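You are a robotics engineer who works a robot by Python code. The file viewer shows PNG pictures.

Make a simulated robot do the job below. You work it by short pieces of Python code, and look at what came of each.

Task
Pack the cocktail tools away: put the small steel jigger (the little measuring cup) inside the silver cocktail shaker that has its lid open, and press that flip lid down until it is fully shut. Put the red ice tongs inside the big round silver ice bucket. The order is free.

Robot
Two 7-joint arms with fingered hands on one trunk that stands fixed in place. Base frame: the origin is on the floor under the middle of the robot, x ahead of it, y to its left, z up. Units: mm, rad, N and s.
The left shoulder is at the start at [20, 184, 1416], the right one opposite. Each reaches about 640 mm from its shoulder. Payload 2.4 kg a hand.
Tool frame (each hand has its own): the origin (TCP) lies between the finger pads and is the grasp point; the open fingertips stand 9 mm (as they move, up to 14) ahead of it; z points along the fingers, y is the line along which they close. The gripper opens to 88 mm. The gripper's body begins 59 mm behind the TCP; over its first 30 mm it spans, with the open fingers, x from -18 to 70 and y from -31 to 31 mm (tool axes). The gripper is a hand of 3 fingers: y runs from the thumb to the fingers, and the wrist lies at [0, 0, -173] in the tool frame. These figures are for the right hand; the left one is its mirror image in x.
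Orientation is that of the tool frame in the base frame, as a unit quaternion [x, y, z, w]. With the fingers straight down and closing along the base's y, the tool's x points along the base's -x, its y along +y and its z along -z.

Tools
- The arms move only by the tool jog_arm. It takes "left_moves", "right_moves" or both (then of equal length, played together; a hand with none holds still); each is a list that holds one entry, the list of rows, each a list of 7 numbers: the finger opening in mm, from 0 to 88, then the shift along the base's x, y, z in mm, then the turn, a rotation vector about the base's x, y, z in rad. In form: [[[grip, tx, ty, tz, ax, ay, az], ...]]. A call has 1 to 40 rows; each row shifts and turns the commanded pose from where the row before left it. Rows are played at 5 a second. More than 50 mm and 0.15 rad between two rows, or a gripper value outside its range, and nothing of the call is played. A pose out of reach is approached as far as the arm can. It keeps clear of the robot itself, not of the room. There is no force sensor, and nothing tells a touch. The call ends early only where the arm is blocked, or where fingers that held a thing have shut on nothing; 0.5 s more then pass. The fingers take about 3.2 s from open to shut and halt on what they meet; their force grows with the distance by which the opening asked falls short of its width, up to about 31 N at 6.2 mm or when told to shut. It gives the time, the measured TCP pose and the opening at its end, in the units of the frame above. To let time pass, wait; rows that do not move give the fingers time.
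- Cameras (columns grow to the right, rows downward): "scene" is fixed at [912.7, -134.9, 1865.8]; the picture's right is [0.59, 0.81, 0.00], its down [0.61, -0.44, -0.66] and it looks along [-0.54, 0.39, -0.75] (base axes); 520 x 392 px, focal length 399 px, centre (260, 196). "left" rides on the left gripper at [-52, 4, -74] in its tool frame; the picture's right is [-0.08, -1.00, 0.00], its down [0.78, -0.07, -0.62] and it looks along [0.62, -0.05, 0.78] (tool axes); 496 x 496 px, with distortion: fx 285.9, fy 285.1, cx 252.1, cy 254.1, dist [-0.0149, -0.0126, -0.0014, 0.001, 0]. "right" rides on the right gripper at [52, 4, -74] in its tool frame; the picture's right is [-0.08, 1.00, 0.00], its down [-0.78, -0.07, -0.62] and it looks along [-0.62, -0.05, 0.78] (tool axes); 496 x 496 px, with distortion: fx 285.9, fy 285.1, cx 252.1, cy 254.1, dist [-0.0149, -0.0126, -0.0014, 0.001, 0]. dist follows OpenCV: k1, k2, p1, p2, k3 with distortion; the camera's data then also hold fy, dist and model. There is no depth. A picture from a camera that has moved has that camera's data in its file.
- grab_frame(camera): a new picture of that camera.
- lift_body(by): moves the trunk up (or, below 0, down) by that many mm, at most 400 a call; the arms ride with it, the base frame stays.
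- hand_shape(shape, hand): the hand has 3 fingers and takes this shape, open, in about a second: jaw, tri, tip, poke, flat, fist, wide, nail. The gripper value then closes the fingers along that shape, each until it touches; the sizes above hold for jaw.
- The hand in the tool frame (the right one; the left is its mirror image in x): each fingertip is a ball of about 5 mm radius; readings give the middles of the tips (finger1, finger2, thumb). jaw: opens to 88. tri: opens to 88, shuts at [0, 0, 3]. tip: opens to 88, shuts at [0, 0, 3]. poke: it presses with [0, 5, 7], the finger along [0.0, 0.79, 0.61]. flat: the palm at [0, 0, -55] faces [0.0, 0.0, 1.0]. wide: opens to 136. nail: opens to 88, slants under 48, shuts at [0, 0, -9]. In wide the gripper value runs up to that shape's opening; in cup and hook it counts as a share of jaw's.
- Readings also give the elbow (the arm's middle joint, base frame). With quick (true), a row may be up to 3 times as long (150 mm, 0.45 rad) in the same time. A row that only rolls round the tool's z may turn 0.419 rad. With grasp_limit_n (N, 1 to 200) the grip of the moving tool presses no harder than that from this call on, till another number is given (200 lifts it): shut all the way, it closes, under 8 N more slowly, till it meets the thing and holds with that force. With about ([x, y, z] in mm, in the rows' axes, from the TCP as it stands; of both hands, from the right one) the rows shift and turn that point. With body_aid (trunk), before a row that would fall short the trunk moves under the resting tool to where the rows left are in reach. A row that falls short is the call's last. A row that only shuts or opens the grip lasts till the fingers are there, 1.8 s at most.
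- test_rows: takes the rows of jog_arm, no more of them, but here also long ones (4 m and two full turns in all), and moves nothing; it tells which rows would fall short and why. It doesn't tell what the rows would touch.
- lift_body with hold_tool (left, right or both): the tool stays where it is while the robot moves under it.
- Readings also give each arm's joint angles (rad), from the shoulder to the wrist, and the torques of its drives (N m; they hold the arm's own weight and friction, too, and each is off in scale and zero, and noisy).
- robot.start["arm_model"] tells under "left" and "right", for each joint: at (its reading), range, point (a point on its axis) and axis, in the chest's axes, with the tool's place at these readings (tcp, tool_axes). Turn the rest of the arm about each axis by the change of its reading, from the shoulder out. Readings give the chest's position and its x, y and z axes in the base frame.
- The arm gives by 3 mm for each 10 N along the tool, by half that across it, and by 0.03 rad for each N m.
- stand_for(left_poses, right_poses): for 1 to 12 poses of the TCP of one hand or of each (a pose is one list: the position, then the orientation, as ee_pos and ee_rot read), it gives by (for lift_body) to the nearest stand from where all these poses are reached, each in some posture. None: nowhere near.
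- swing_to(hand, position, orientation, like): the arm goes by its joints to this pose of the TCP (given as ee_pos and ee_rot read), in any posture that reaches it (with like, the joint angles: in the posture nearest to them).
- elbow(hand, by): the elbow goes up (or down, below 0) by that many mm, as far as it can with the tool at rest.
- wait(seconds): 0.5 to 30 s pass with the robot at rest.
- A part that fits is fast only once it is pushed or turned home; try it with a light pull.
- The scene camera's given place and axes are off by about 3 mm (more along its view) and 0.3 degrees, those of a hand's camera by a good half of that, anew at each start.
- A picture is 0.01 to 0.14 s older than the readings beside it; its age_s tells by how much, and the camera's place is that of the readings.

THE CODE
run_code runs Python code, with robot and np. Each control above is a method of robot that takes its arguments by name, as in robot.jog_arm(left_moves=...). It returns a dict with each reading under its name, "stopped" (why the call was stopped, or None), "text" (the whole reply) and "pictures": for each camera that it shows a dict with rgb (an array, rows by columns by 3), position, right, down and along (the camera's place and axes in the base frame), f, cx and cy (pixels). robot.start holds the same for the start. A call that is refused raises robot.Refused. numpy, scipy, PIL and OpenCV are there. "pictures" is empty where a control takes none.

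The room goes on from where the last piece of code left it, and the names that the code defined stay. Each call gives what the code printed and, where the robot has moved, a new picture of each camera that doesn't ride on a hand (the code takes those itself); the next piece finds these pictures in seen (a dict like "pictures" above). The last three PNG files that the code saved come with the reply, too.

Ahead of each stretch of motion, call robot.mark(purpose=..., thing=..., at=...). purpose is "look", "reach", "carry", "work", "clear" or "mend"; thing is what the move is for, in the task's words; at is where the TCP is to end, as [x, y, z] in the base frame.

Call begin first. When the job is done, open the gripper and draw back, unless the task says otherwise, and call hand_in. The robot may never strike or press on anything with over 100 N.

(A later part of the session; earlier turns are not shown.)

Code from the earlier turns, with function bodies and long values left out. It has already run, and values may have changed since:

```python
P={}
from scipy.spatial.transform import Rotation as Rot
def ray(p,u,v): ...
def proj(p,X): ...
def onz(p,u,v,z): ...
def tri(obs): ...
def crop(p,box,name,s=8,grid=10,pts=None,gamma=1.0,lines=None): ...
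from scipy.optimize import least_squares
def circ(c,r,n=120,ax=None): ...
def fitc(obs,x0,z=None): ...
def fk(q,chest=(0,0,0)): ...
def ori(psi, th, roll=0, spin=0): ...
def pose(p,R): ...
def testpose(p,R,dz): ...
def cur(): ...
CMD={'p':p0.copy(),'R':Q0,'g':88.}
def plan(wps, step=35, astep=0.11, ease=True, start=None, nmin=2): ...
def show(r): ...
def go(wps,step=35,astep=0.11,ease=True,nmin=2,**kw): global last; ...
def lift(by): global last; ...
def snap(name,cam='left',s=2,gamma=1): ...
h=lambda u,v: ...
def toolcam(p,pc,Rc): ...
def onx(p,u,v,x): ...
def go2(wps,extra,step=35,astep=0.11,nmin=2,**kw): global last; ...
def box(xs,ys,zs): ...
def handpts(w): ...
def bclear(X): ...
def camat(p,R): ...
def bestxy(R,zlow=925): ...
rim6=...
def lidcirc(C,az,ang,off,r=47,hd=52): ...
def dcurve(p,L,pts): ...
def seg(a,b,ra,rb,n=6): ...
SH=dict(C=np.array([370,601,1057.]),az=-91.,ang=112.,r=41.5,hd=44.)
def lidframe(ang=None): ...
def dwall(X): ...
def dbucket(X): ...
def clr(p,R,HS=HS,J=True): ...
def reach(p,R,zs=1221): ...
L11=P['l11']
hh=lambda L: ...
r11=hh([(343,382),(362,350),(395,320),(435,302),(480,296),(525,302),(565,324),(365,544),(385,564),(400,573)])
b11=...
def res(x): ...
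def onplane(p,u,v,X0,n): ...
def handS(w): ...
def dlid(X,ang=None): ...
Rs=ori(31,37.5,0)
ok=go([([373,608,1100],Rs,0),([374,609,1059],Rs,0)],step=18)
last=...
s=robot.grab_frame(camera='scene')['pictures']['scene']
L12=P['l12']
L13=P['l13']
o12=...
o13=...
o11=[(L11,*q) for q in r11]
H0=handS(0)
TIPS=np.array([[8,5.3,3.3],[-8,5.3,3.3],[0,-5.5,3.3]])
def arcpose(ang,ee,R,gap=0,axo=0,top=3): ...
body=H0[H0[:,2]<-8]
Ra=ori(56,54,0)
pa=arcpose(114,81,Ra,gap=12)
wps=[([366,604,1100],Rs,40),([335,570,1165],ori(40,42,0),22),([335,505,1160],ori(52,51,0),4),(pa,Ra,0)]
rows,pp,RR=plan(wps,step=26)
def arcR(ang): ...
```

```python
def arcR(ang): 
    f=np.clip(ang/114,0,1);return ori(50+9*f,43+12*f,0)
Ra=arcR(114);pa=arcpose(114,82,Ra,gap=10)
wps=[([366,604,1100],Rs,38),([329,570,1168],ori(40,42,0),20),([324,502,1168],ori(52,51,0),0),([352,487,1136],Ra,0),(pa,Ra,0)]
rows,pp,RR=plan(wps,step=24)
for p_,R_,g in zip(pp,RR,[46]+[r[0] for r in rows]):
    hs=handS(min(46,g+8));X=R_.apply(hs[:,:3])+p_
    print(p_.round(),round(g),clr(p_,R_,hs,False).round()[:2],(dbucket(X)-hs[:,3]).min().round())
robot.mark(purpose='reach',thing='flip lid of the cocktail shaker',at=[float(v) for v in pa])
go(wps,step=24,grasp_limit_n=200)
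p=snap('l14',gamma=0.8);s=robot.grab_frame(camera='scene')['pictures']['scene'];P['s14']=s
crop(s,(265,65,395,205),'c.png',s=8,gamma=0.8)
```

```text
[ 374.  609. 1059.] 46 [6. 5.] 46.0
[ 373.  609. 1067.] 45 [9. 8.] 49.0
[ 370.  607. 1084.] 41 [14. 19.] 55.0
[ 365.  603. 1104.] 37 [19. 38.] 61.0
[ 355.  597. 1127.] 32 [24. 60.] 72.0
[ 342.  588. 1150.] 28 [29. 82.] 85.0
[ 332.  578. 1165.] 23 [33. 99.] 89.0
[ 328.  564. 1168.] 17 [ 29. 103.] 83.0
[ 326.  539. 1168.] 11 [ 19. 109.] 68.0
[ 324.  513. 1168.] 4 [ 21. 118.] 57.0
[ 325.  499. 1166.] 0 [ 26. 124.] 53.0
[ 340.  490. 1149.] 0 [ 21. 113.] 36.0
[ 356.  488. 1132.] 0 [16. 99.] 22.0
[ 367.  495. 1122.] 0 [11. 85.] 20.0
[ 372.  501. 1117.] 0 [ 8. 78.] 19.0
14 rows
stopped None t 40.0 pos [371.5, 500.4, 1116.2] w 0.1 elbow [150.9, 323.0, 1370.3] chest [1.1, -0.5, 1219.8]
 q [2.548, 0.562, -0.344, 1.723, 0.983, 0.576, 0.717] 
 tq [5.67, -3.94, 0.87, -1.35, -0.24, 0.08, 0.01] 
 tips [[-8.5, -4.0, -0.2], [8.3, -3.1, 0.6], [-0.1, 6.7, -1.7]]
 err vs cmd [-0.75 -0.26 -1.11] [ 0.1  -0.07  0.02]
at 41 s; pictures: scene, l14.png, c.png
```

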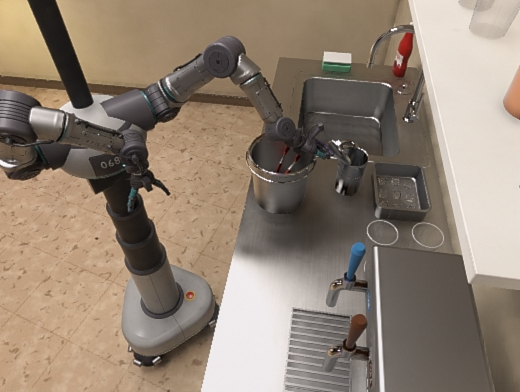

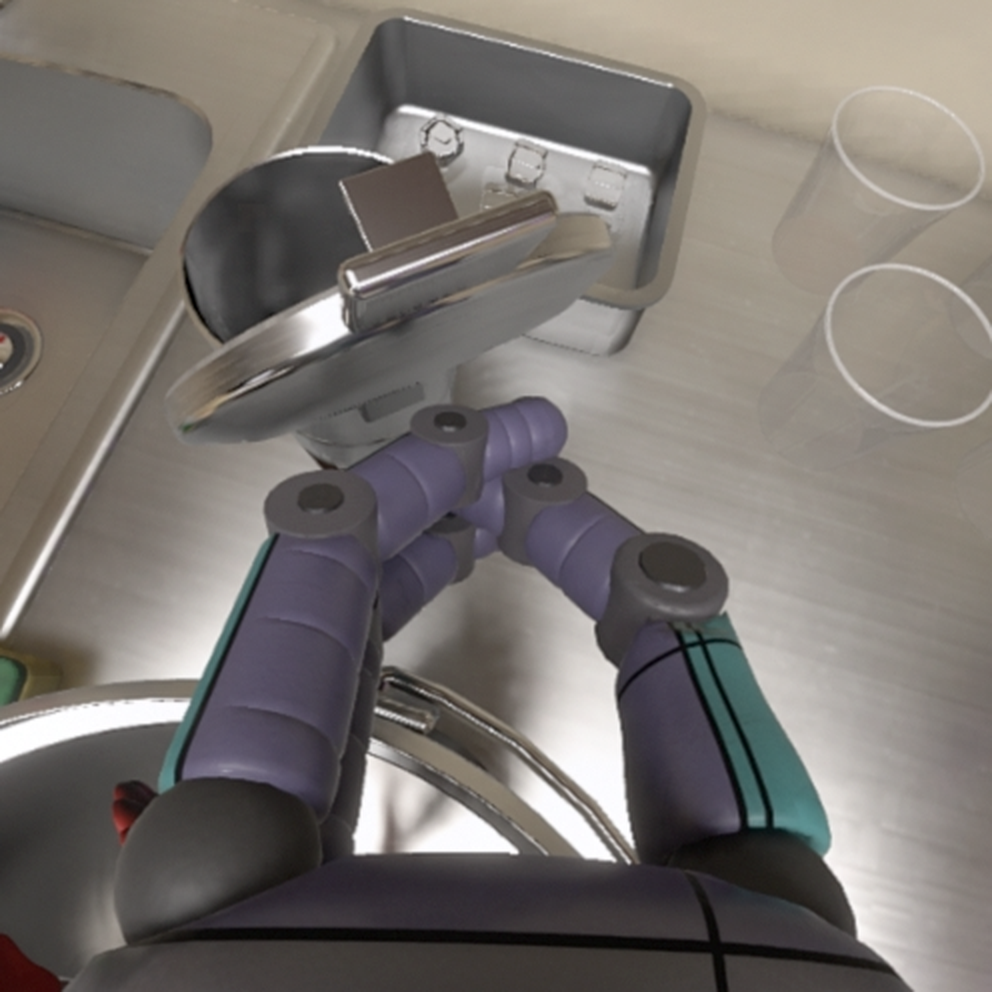

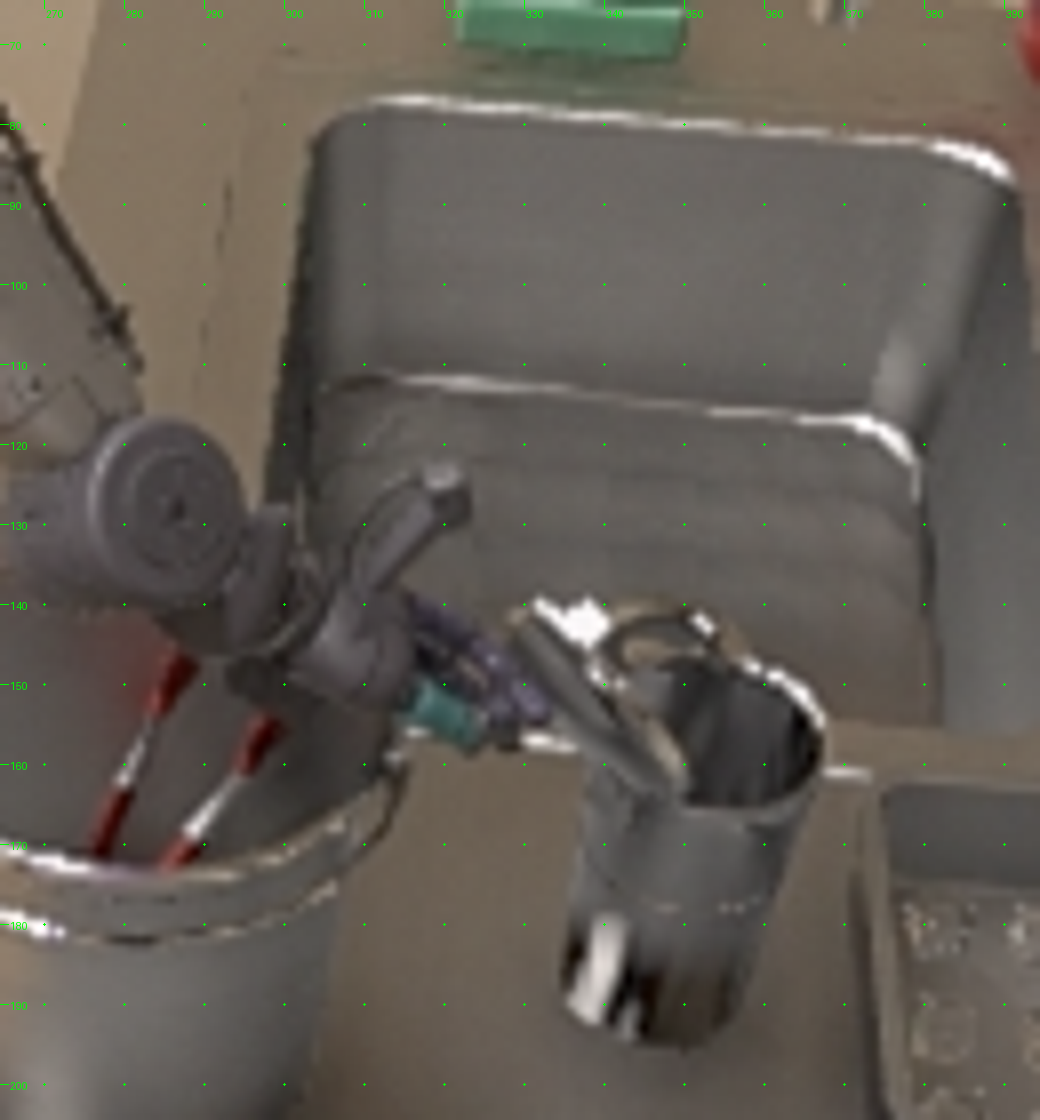

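```python
L14=P['l14']
TIPS=np.array([[-8.5,-4,0],[8.3,-3.3,0.4],[0,6.7,-1.7],[-8,7,-11],[8,7,-11],[0,-5,-12]])
def arcw(angs): return [(arcpose(a,np.interp(a,[0,50,114],[70,72,82]),arcR(a)),arcR(a),0) for a in angs]
for w in arcw([112,100,88,76,60,45,30,15,0]): print(w[0],round(reach(w[0],w[1])))
pend=arcw([0])[0][0]
robot.mark(purpose='work',thing='flip lid of the cocktail shaker',at=[float(v) for v in pend])
go(arcw([112,100,88,76]),step=7)
def over(name,ang,out):
    p=P[name];C=SH['C'];Ls=[circ(C,42.4),lidcirc(C,SH['az'],ang,-5.8,44,SH['hd']),lidcirc(C,SH['az'],ang,1,44,SH['hd'])]
    crop(p,(0,0,496,496),out,s=2,grid=0,gamma=0.8,lines=[proj(p,l) for l in Ls])
p=snap('l15',gamma=0.8);s=robot.grab_frame(camera='scene')['pictures']['scene'];P['s15']=s
over('l14',112,'a.png');over('l15',76,'b.png')
crop(s,(265,65,395,205),'c.png',s=8,gamma=0.8)
```

```text
[ 373.15  520.01 1118.1 ] 353
[ 372.58  535.42 1124.73] 364
[ 373.74  551.57 1128.16] 377
[ 375.66  567.07 1127.69] 391
[ 377.29  586.6  1121.41] 408
[ 376.97  604.18 1112.5 ] 424
[ 375.3   621.   1102.09] 438
[ 374.72  631.68 1086.76] 450
[ 374.83  636.17 1068.75] 458
12 rows
stopped None t 44.8 pos [375.3, 567.8, 1127.2] w 0.1 elbow [155.6, 331.4, 1355.1] chest [1.2, -0.5, 1219.8]
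 q [2.457, 0.607, -0.503, 1.363, 1.606, 0.22, 0.038] 
 tq [5.13, -4.73, 0.39, -1.74, -0.19, -0.01, 0.02] 
 tips [[-8.5, -4.0, -0.2], [7.5, -4.1, 1.6], [-0.5, 4.4, -2.2]]
 err vs cmd [-0.36  0.73 -0.49] [-0.09  0.03  0.41]
at 46 s; pictures: scene, a.png, b.png, c.png
```

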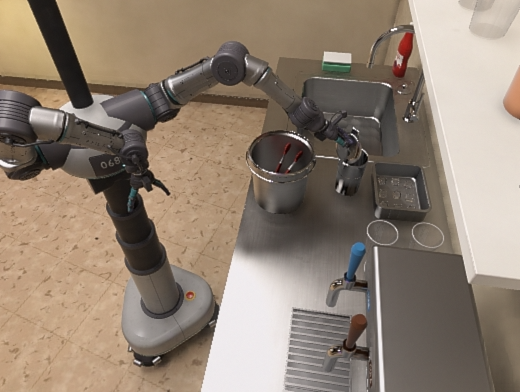

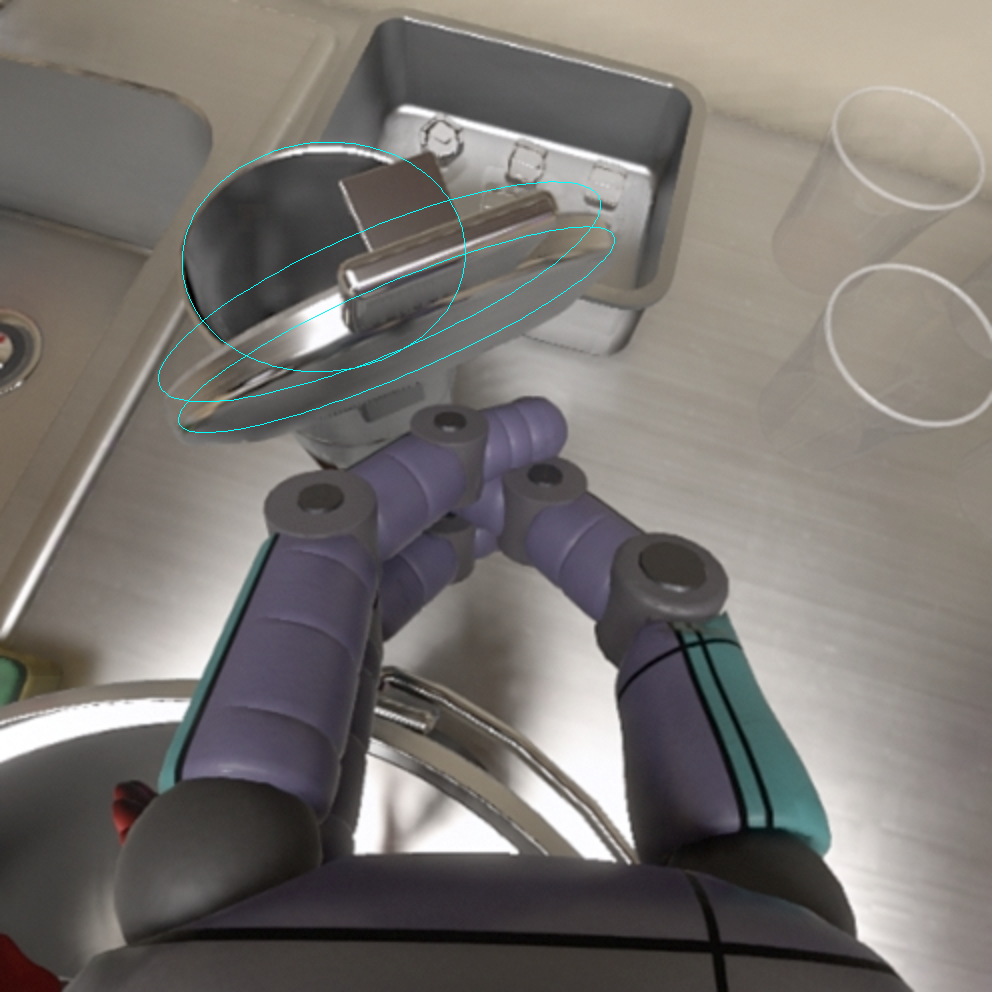

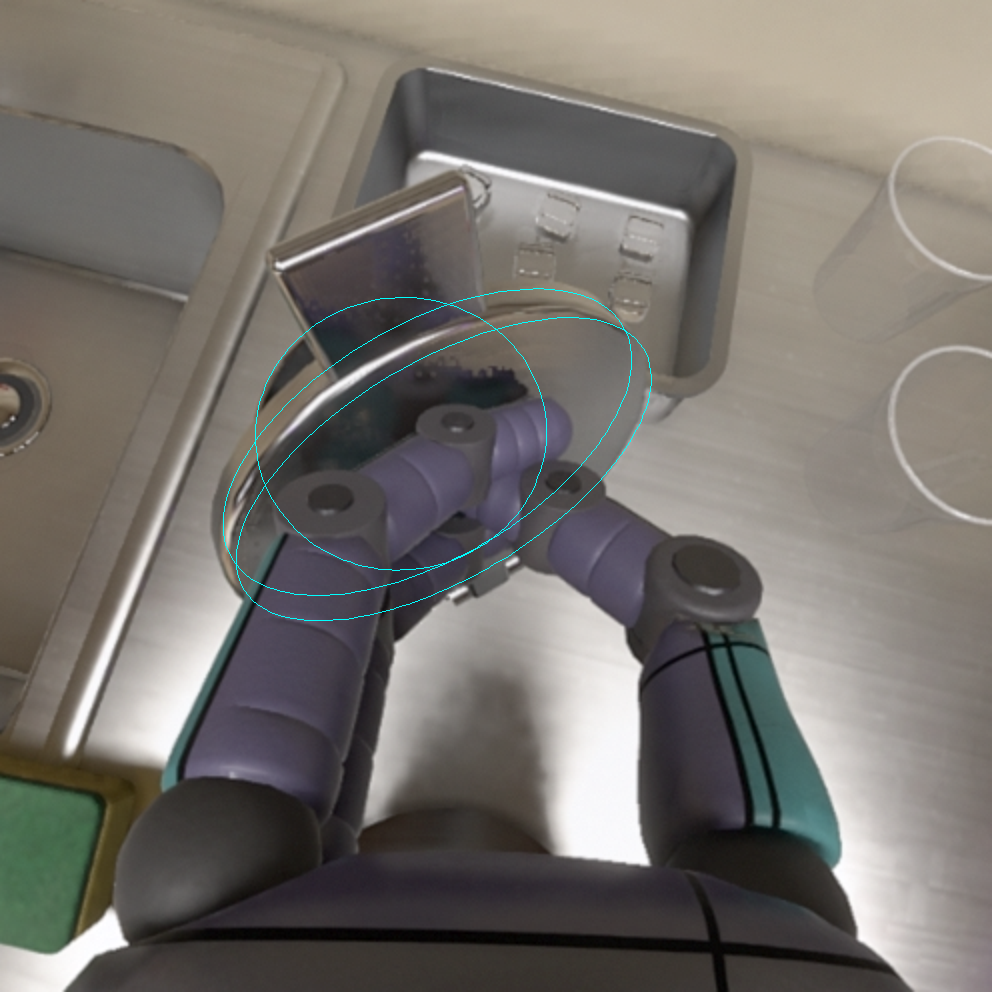

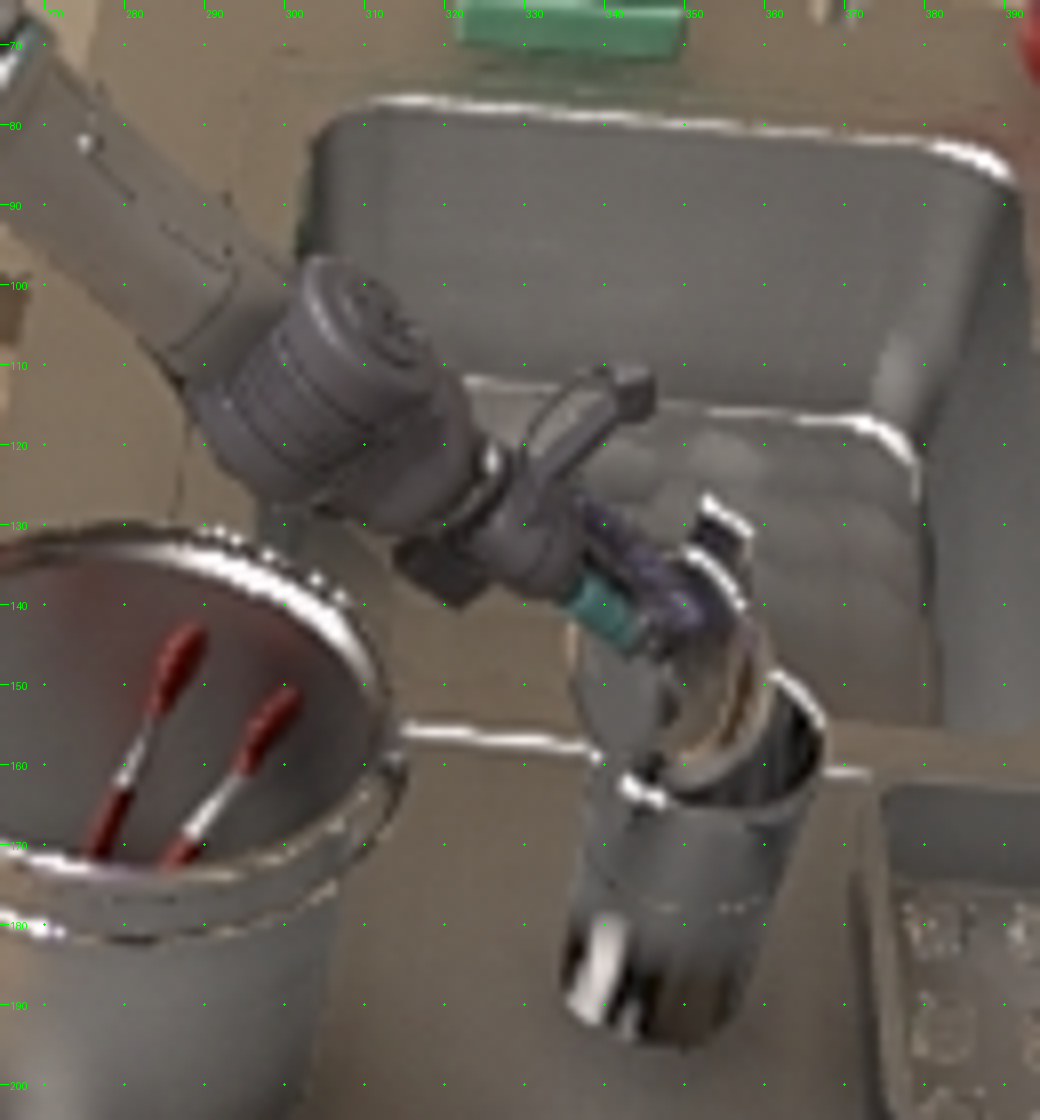

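```python
def arcR(ang): 
    f=np.clip(ang/76,0,1);return ori(51+5*f,44.5+6.5*f,0)
go(arcw([60,45,30,15,1]),step=9)
p=snap('l16',gamma=0.8);s=robot.grab_frame(camera='scene')['pictures']['scene'];P['s16']=s
over('l16',0,'b.png')
crop(s,(305,105,395,205),'c.png',s=11,gamma=0.8)
```

```text
13 rows
stopped None t 51.4 pos [373.1, 636.8, 1074.6] w 30.1 elbow [143.9, 391.1, 1248.0] chest [-0.9, 0.3, 1220.6]
 q [1.979, 1.072, 0.319, 0.651, 2.135, 0.497, -1.162] 
 tq [1.66, -1.43, 0.62, 1.77, 0.23, 0.97, -0.09] 
 tips [[-7.7, -7.7, 3.5], [7.8, -6.4, 1.6], [0.8, 1.2, -3.9]]
 err vs cmd [-1.52  0.85  4.47] [ 0.37 -0.52  0.22]
at 53 s; pictures: scene, l16.png, b.png, c.png
```

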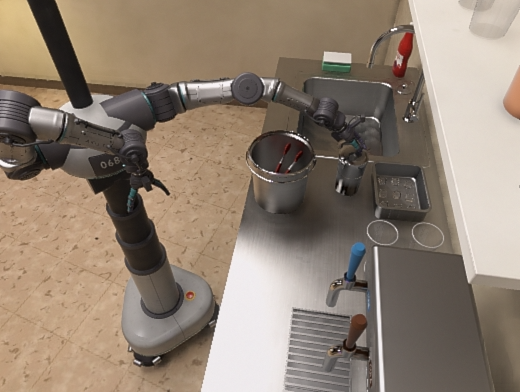

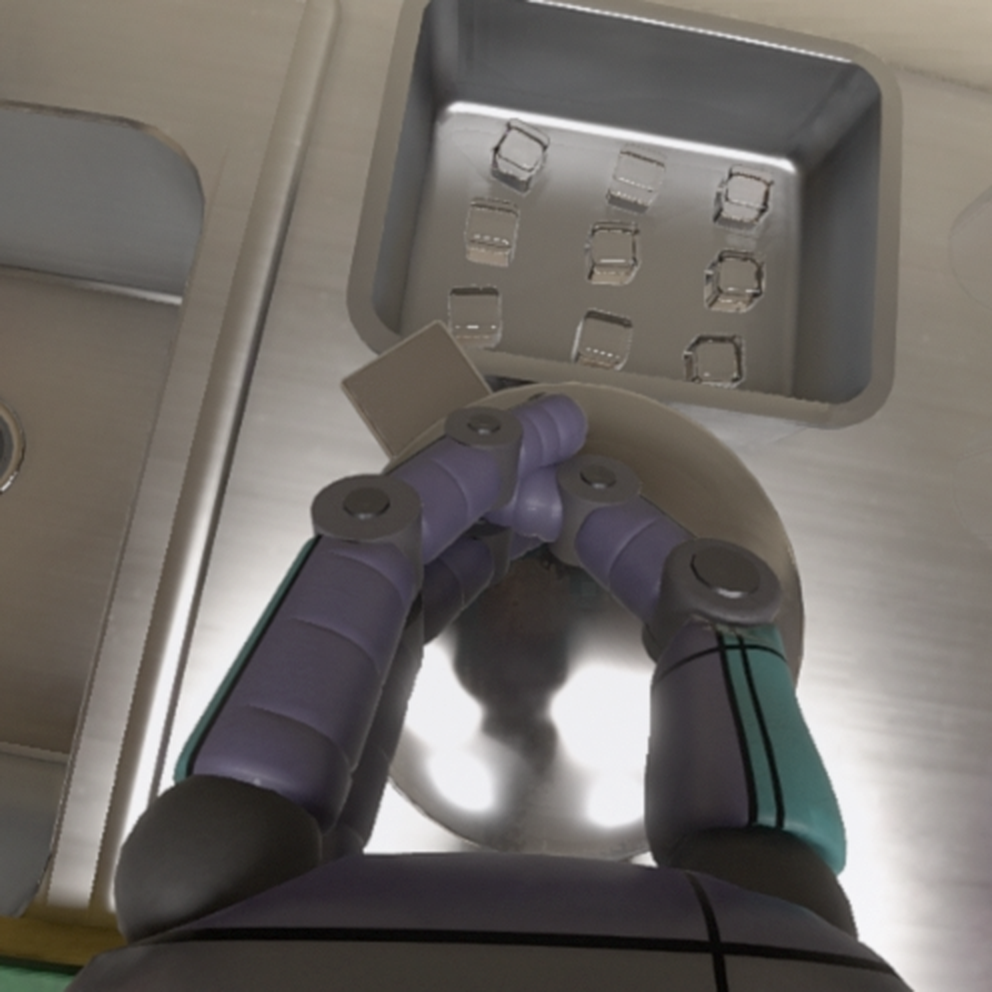

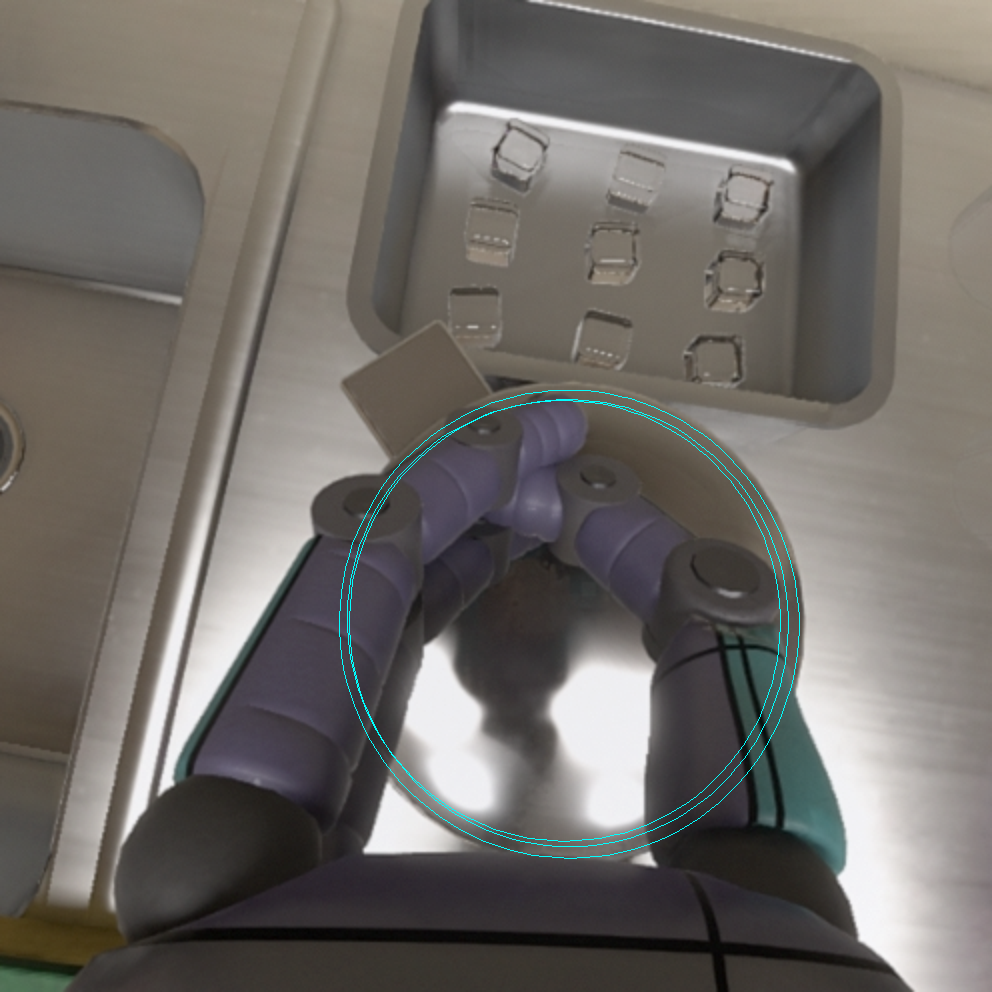

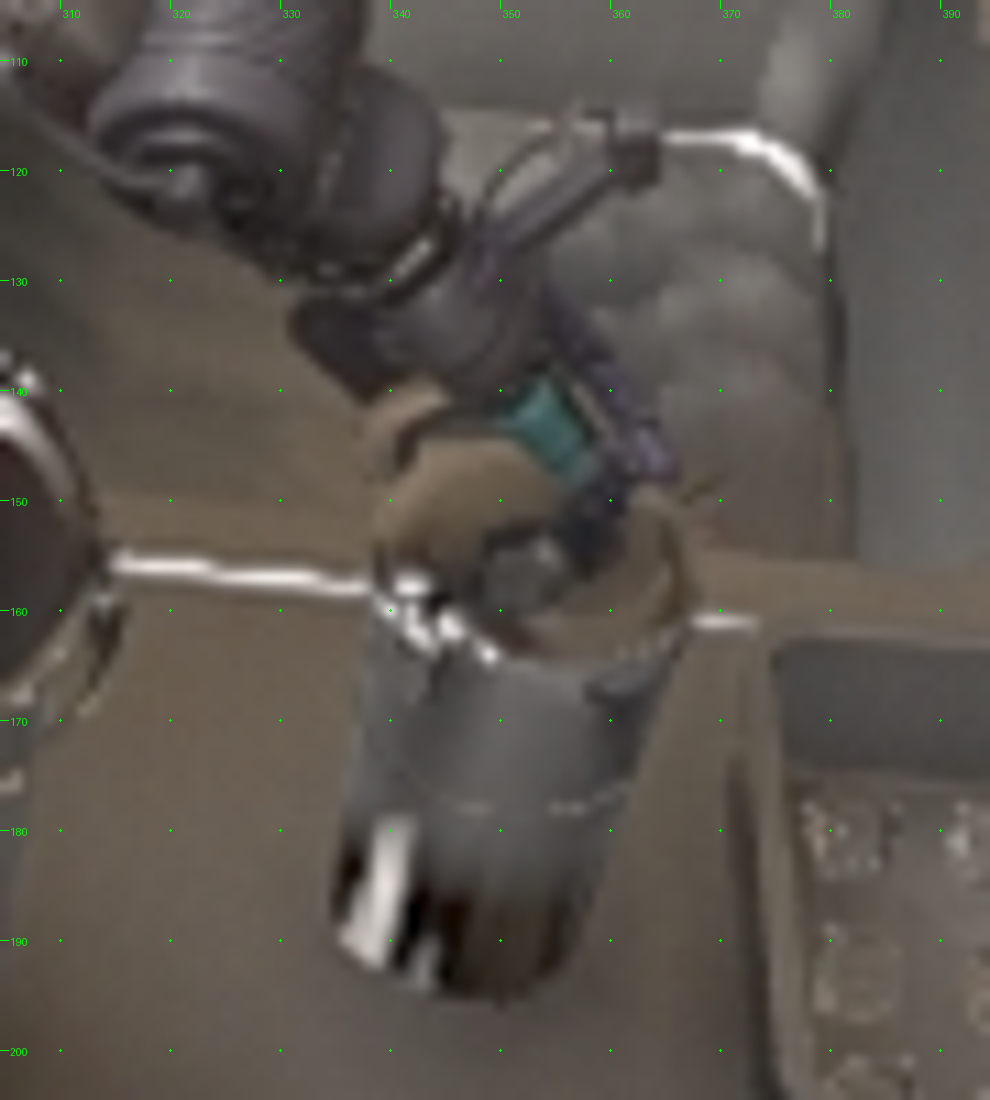

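```python
def jac(q):
    q=np.array(q,float);p=fk(q)[0];return np.stack([(fk(q+1e-4*np.eye(7)[i])[0]-p)/1e-4 for i in range(7)],1)/1000
def gfeat(q):
    q=np.array(q,float)
    def hts(q):
        p,R,pts=fk(q);return np.r_[pts[[2,3,5],2],p[2]]/1000
    return np.stack([(hts(q+1e-4*np.eye(7)[i])-hts(q))/1e-4 for i in range(7)])
D=[([2.779,-0.204,-0.876,2.073,0.476,-1.033,0.492],[4.04,-1.03,-0.83,-1.68,-0.06,-0.04,-0.02]),
([1.944,-0.047,-0.003,0.771,0.77,-0.791,-0.012],[8.76,0.56,0.56,-1.83,0.09,0.09,-0.05]),
([1.943,-0.051,-0.014,0.773,0.784,-0.789,-0.017],[7.98,-0.32,0.62,-2.32,0.07,0.08,-0.03]),
([1.775,-0.035,0.003,0.642,0.78,-0.761,-0.049],[8.99,-0.06,0.45,-1.83,0.05,0.01,-0.03]),
([2.395,0.398,-0.646,1.869,0.082,-0.384,-0.527],[5.16,-3.19,-0.3,-1.09,-0.08,-0.03,-0.02]),
([1.866,-0.023,-0.452,1.065,1.047,-0.368,0.869],[7.81,-0.91,-0.95,-1.76,-0.11,0.01,0.0]),
([1.895,0.826,-0.6,0.597,0.852,-0.705,0.768],[5.45,-2.42,-0.19,-2.01,0.02,0.07,-0.02]),
([2.548,0.562,-0.344,1.723,0.983,0.576,0.717],[5.67,-3.94,0.87,-1.35,-0.24,0.08,0.01]),
([2.457,0.607,-0.503,1.363,1.606,0.22,0.038],[5.13,-4.73,0.39,-1.74,-0.19,-0.01,0.02])]
Wt=np.array([1,1,1.5,1.5,4,4,4.])
A=np.vstack([gfeat(q)*Wt[:,None] for q,t in D]);b=np.concatenate([np.array(t)*Wt for q,t in D]);gm=np.linalg.lstsq(A,b,rcond=None)[0];print(gm,np.std(A@gm-b))
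def force(r):
    q=r['left_joint angles'];t=np.array(r['left_joint torques'])-gfeat(q)@gm
    return np.linalg.lstsq(jac(q).T*Wt[:,None],t*Wt,rcond=None)[0]
print('force on lid',force(last));pc,Rc=cur();print(Rc.apply(last['left_fingertips'])+pc)
crop(P['l16'],(150,140,290,250),'a.png',s=8,gamma=0.8)
crop(P['l15'],(90,70,340,320),'b.png',s=4,gamma=0.8)
crop(P['l14'],(70,60,320,250),'c.png',s=4,gamma=0.8)
```

```text
[-20.    25.14   7.47   1.43] 0.33094321669247345
force on lid [  0.74  -1.49 -10.36]
[[ 384.05  638.16 1077.62]
 [ 375.38  629.38 1067.96]
 [ 370.08  634.96 1076.78]]
at 53 s; pictures: a.png, b.png, c.png
```

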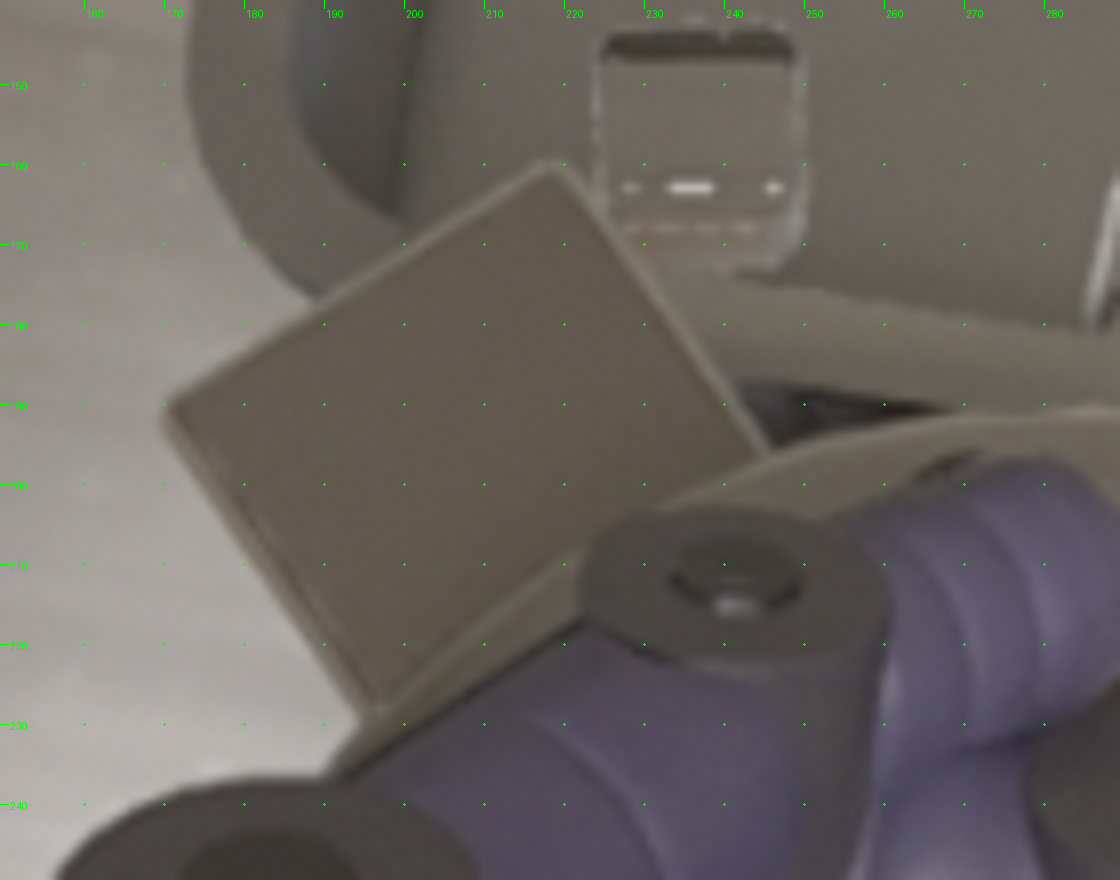

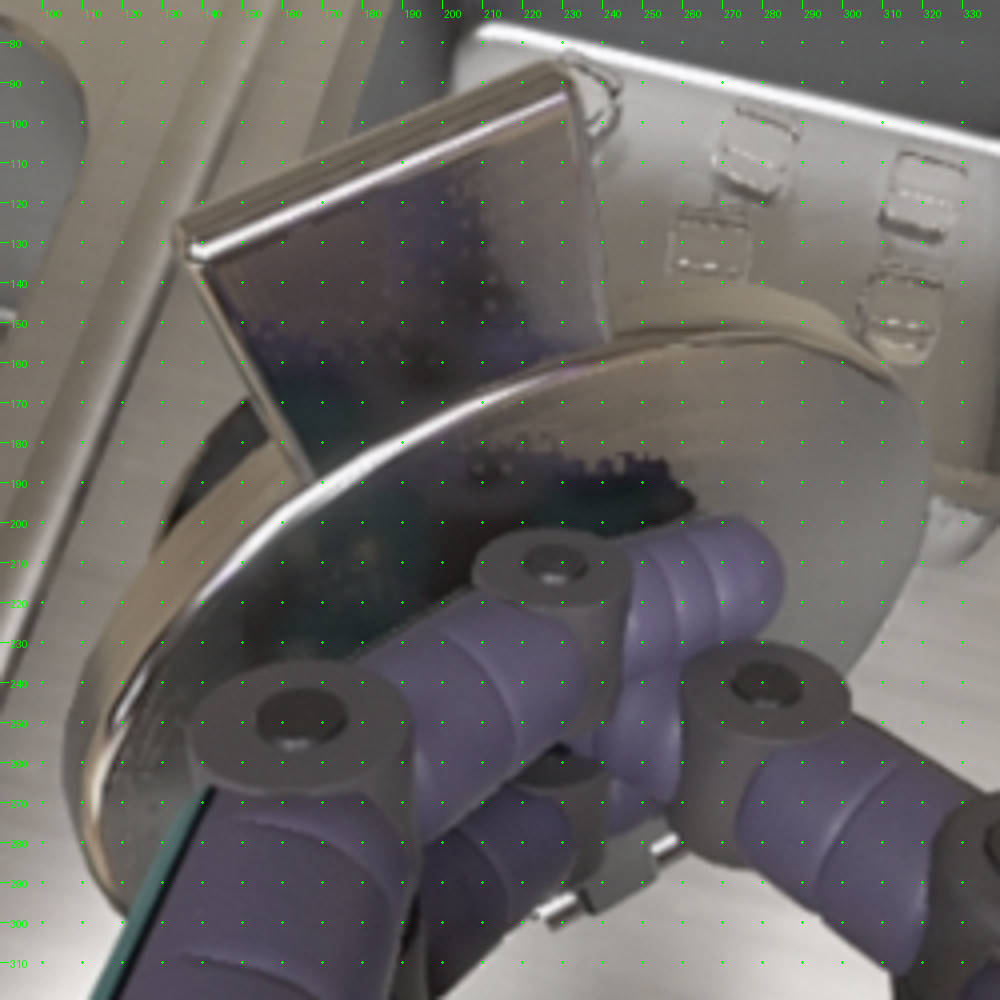

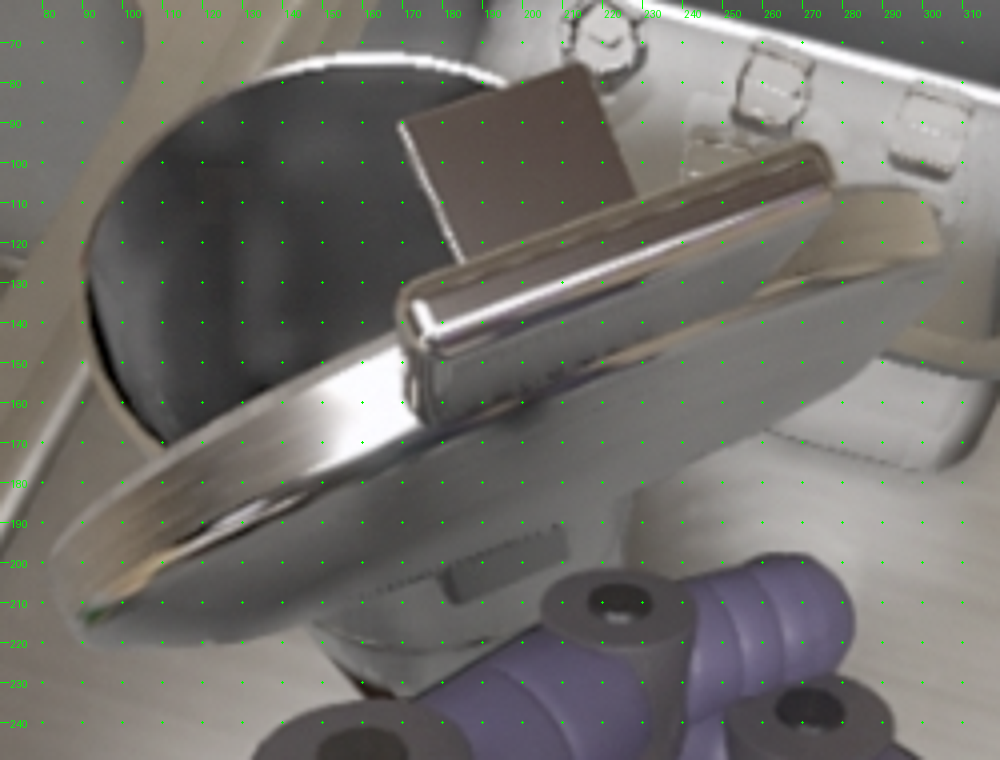

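```python
go([(CMD['p']+[0,0,-7],CMD['R'],0)],step=3,ease=False,nmin=3)
print('force on lid',force(last));pc,Rc=cur();print(Rc.apply(last['left_fingertips'])+pc)
p=snap('l17',gamma=0.8);s=robot.grab_frame(camera='scene')['pictures']['scene'];P['s17']=s
crop(P['l17'],(150,140,290,250),'a.png',s=8,gamma=0.8)
over('l17',0,'b.png')
crop(s,(305,105,395,205),'c.png',s=11,gamma=0.8)
```

```text
3 rows
stopped None t 56.0 pos [373.3, 636.3, 1072.3] w 2.8 elbow [141.0, 388.8, 1243.6] chest [-2.1, -1.6, 1221.0]
 q [1.948, 1.073, 0.344, 0.632, 2.15, 0.489, -1.175] 
 tq [-3.26, -1.14, -0.11, 6.29, 0.69, 2.6, -0.22] 
 tips [[-8.1, -0.7, 3.3], [7.8, -10.3, -0.5], [0.1, -2.1, -5.7]]
 err vs cmd [-1.32  0.35  9.17] [ 0.45 -1.04  0.29]
force on lid [  1.92  -5.25 -23.86]
[[ 378.83  642.15 1075.78]
 [ 377.75  625.3  1067.17]
 [ 372.32  631.78 1076.24]]
at 56 s; pictures: scene, a.png, b.png, c.png
```

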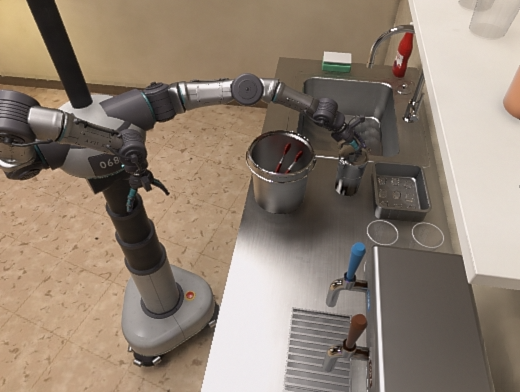

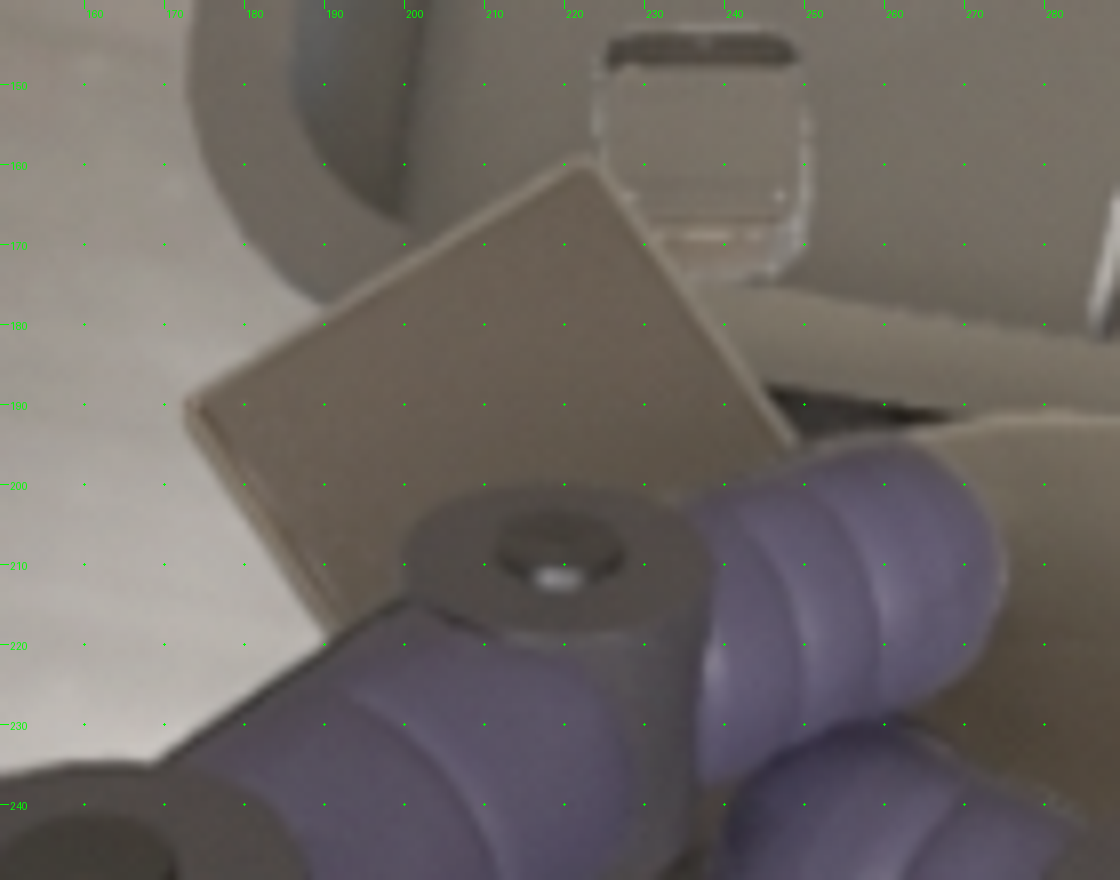

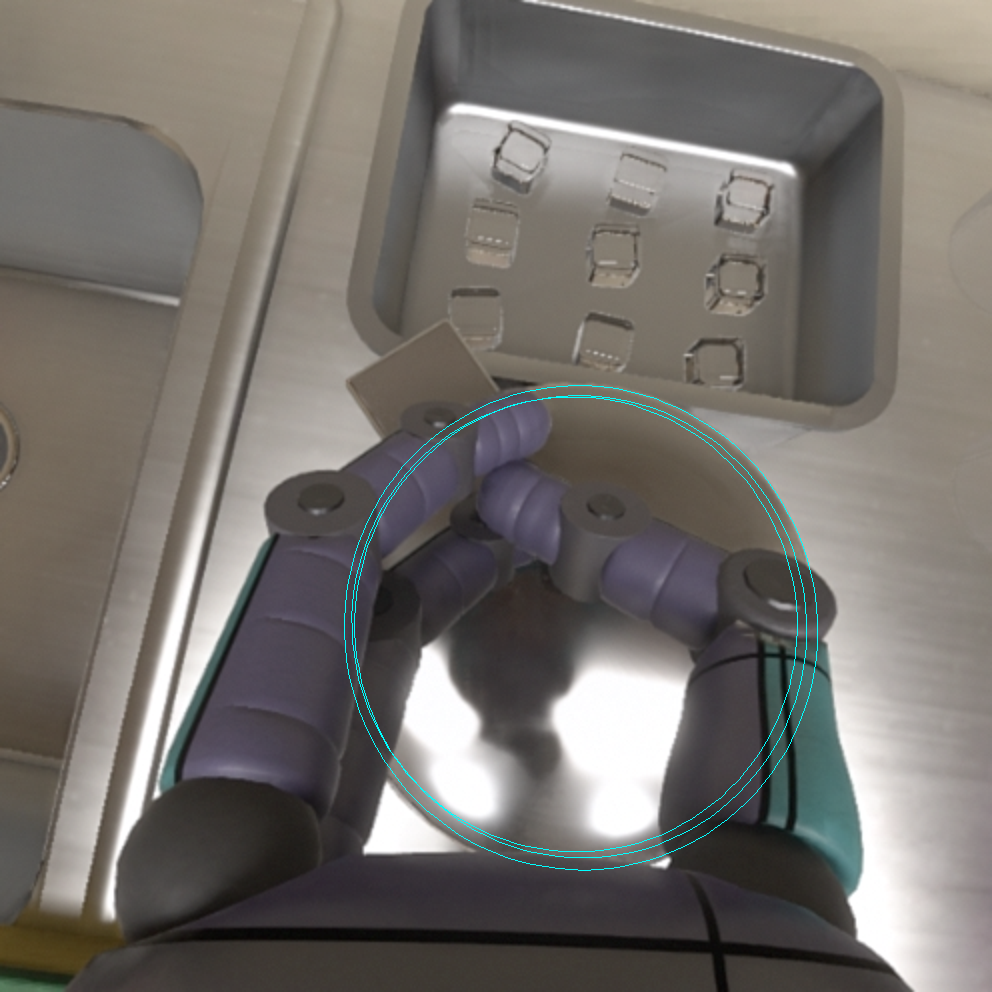

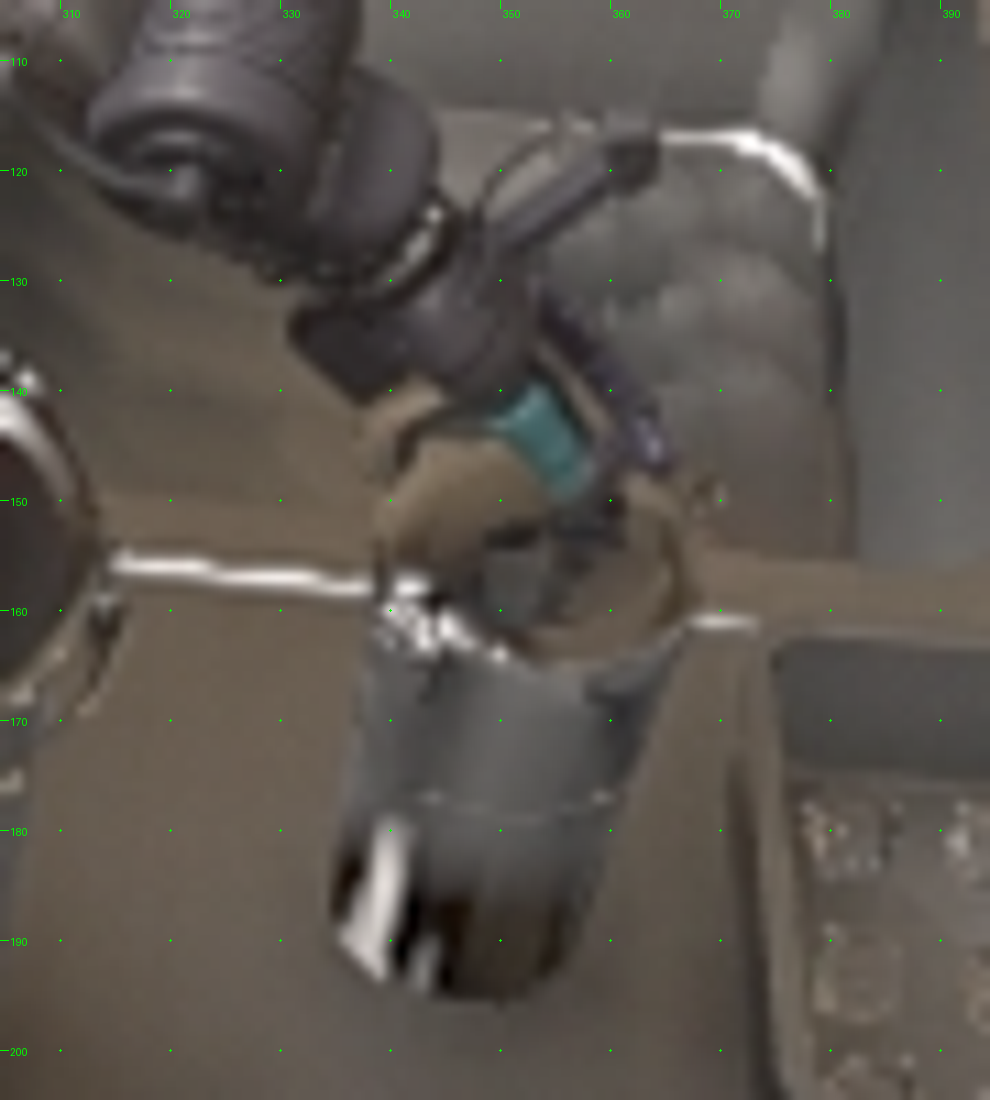

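```python
L15=P['l15'];L16=P['l16'];L17=P['l17']
A_=lambda L:np.array(L,float)
d14=dict(tab=A_([(174,147),(277.5,107)]),bot=A_([(82,199),(90,186),(110,172),(140,157),(168,145),(280,106),(293,105.5),(302,110)]),top=A_([(88,215),(105,200),(130,188),(180,166),(220,151),(260,133),(300,123),(305,125),(92,220),(290,147),(303,131)]),rim=A_([(111,170),(96,150),(90,130),(95,108),(112,88),(140,75),(165,72.5),(195,79)]))
d15=dict(tab=A_([(136,135),(233,91)]),side=A_([(166,190),(242,155)]),bot=A_([(105,262),(110,235),(127,208),(157,181),(250,143),(275,140),(295,146),(305,154)]),top=A_([(112,272),(120,246),(140,220),(170,192),(210,169),(242,157),(275,153),(300,158),(316,172),(322,190),(317,213),(302,237)]),hinge=A_([(224,298.5),(259,280)]))
d16=dict(tab=A_([(169.5,191),(218.5,158.7)]),side=A_([(194.5,229.5),(246,195.5)]),top=hh([(492,391),(575,383),(650,397),(720,440),(775,510),(803,600),(800,665),(640,853),(520,853),(450,832),(392,778),(381,472)]))
def lidm(Hh,az,ang,g):
    a=np.radians(az);u=np.array([np.cos(a),np.sin(a),0]);ax=np.cross([0,0,1],u);R=Rot.from_rotvec(ax*np.radians(ang));e=R.apply(-u);n=R.apply([0,0,1.])
    e0,r,t0,t1,et,w,tt=g;t=np.linspace(0,2*np.pi,120);c=Hh+e*e0+r*(np.outer(np.cos(t),e)+np.outer(np.sin(t),ax))
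    return dict(bot=c+n*t0,top=c+n*t1,tab=np.array([Hh+e*et+n*tt+s*w*ax for s in(-1,1)]),sides=[np.array([Hh+e*ee+n*tt+s*w*ax for ee in (80,et)]) for s in(-1,1)],hinge=np.array([Hh-20*ax,Hh+20*ax]),rim=circ(np.r_[(Hh-u*e0)[:2],1054],42.4))
def resl(x):
    Hh=x[:3];az=x[3];g=x[4:11];out=[];o=x[18:20]
    for p,d,ang,dH,daz in [(L14,d14,x[11],np.zeros(3),0),(L15,d15,x[12],np.r_[x[20:22],0],x[22]),(L16,d16,x[13],np.r_[x[14:16],0],x[16]),(L11,dict(bot=b11),x[17],np.r_[x[23:25],0],0)]:
        m=lidm(Hh+dH,az+daz,ang,g)
        for k,v in d.items():
            v=v+o
            if k=='tab': out.append(2*(proj(p,m['tab'])-v).ravel())
            elif k=='side': out+=[2*dcurve(p,m['sides'][i],v[i:i+1]) for i in (0,1)]
            else: out.append(dcurve(p,m[k],v))
    return np.r_[np.concatenate(out),o*.5,x[20:25]*.7]
s=least_squares(resl,[372,560,1056,-91,49,44,-4,2,111,11.5,0,112,76,0,0,0,0,114,0,0,0,0,0,0,0]);x=s.x
print(x,np.std(s.fun));print('sd',np.sqrt(np.diag(np.linalg.pinv(s.jac.T@s.jac)))*np.std(s.fun))
```

```text
[ 370.59  562.15 1057.57  -91.02   49.68   43.28   -4.09    1.65  109.4
   11.12    1.01  115.91   74.35    1.17    1.85   -0.47    1.05  116.59
   -2.98   -2.06    0.11   -1.76    0.5     2.55    1.01] 0.8934929343344375
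sd [0.26 0.72 0.87 0.14 0.41 0.39 0.36 0.34 0.54 0.11 0.41 0.28 0.36 0.57
 0.3  0.65 0.22 0.67 0.74 0.91 0.15 0.39 0.24 0.23 0.99]
at 56 s; pictures: none, as the robot has not moved
```

```python
robot.mark(purpose='clear',thing='flip lid of the cocktail shaker',at=[295,555,1185])
pp_=CMD['p'].copy();Rr=CMD['R']
go([([pp_[0]-1,pp_[1]-1,1092],Rr,0),([355,618,1135],Rr,30),([295,555,1185],Rr,88)],step=14)
p=snap('l18',gamma=0.8);s=robot.grab_frame(camera='scene')['pictures']['scene'];P['s18']=s
uv=proj(p,[[373,615,1058]])[0].astype(int);print(uv)
crop(p,(uv[0]-95,max(0,uv[1]-85),uv[0]+95,uv[1]+105),'a.png',s=6,gamma=0.8)
crop(s,(315,120,395,205),'c.png',s=12,gamma=0.8)
```

```text
15 rows
stopped None t 59.5 pos [294.2, 553.7, 1185.3] w 63.3 elbow [71.7, 324.6, 1408.1] chest [0.3, 0.8, 1219.8]
 q [2.96, 0.546, -0.763, 1.655, 2.295, 0.25, -0.906] 
 tq [3.75, -5.48, 1.38, -2.21, -0.03, -0.14, -0.05] 
 tips [[-7.5, 38.7, 3.4], [8.0, 38.7, 3.9], [0.4, -39.7, 2.9]]
 err vs cmd [-0.8 -1.3  0.3] [0.14 0.06 0.12]
[279 148]
at 60 s; pictures: scene, l18.png, a.png, c.png
```

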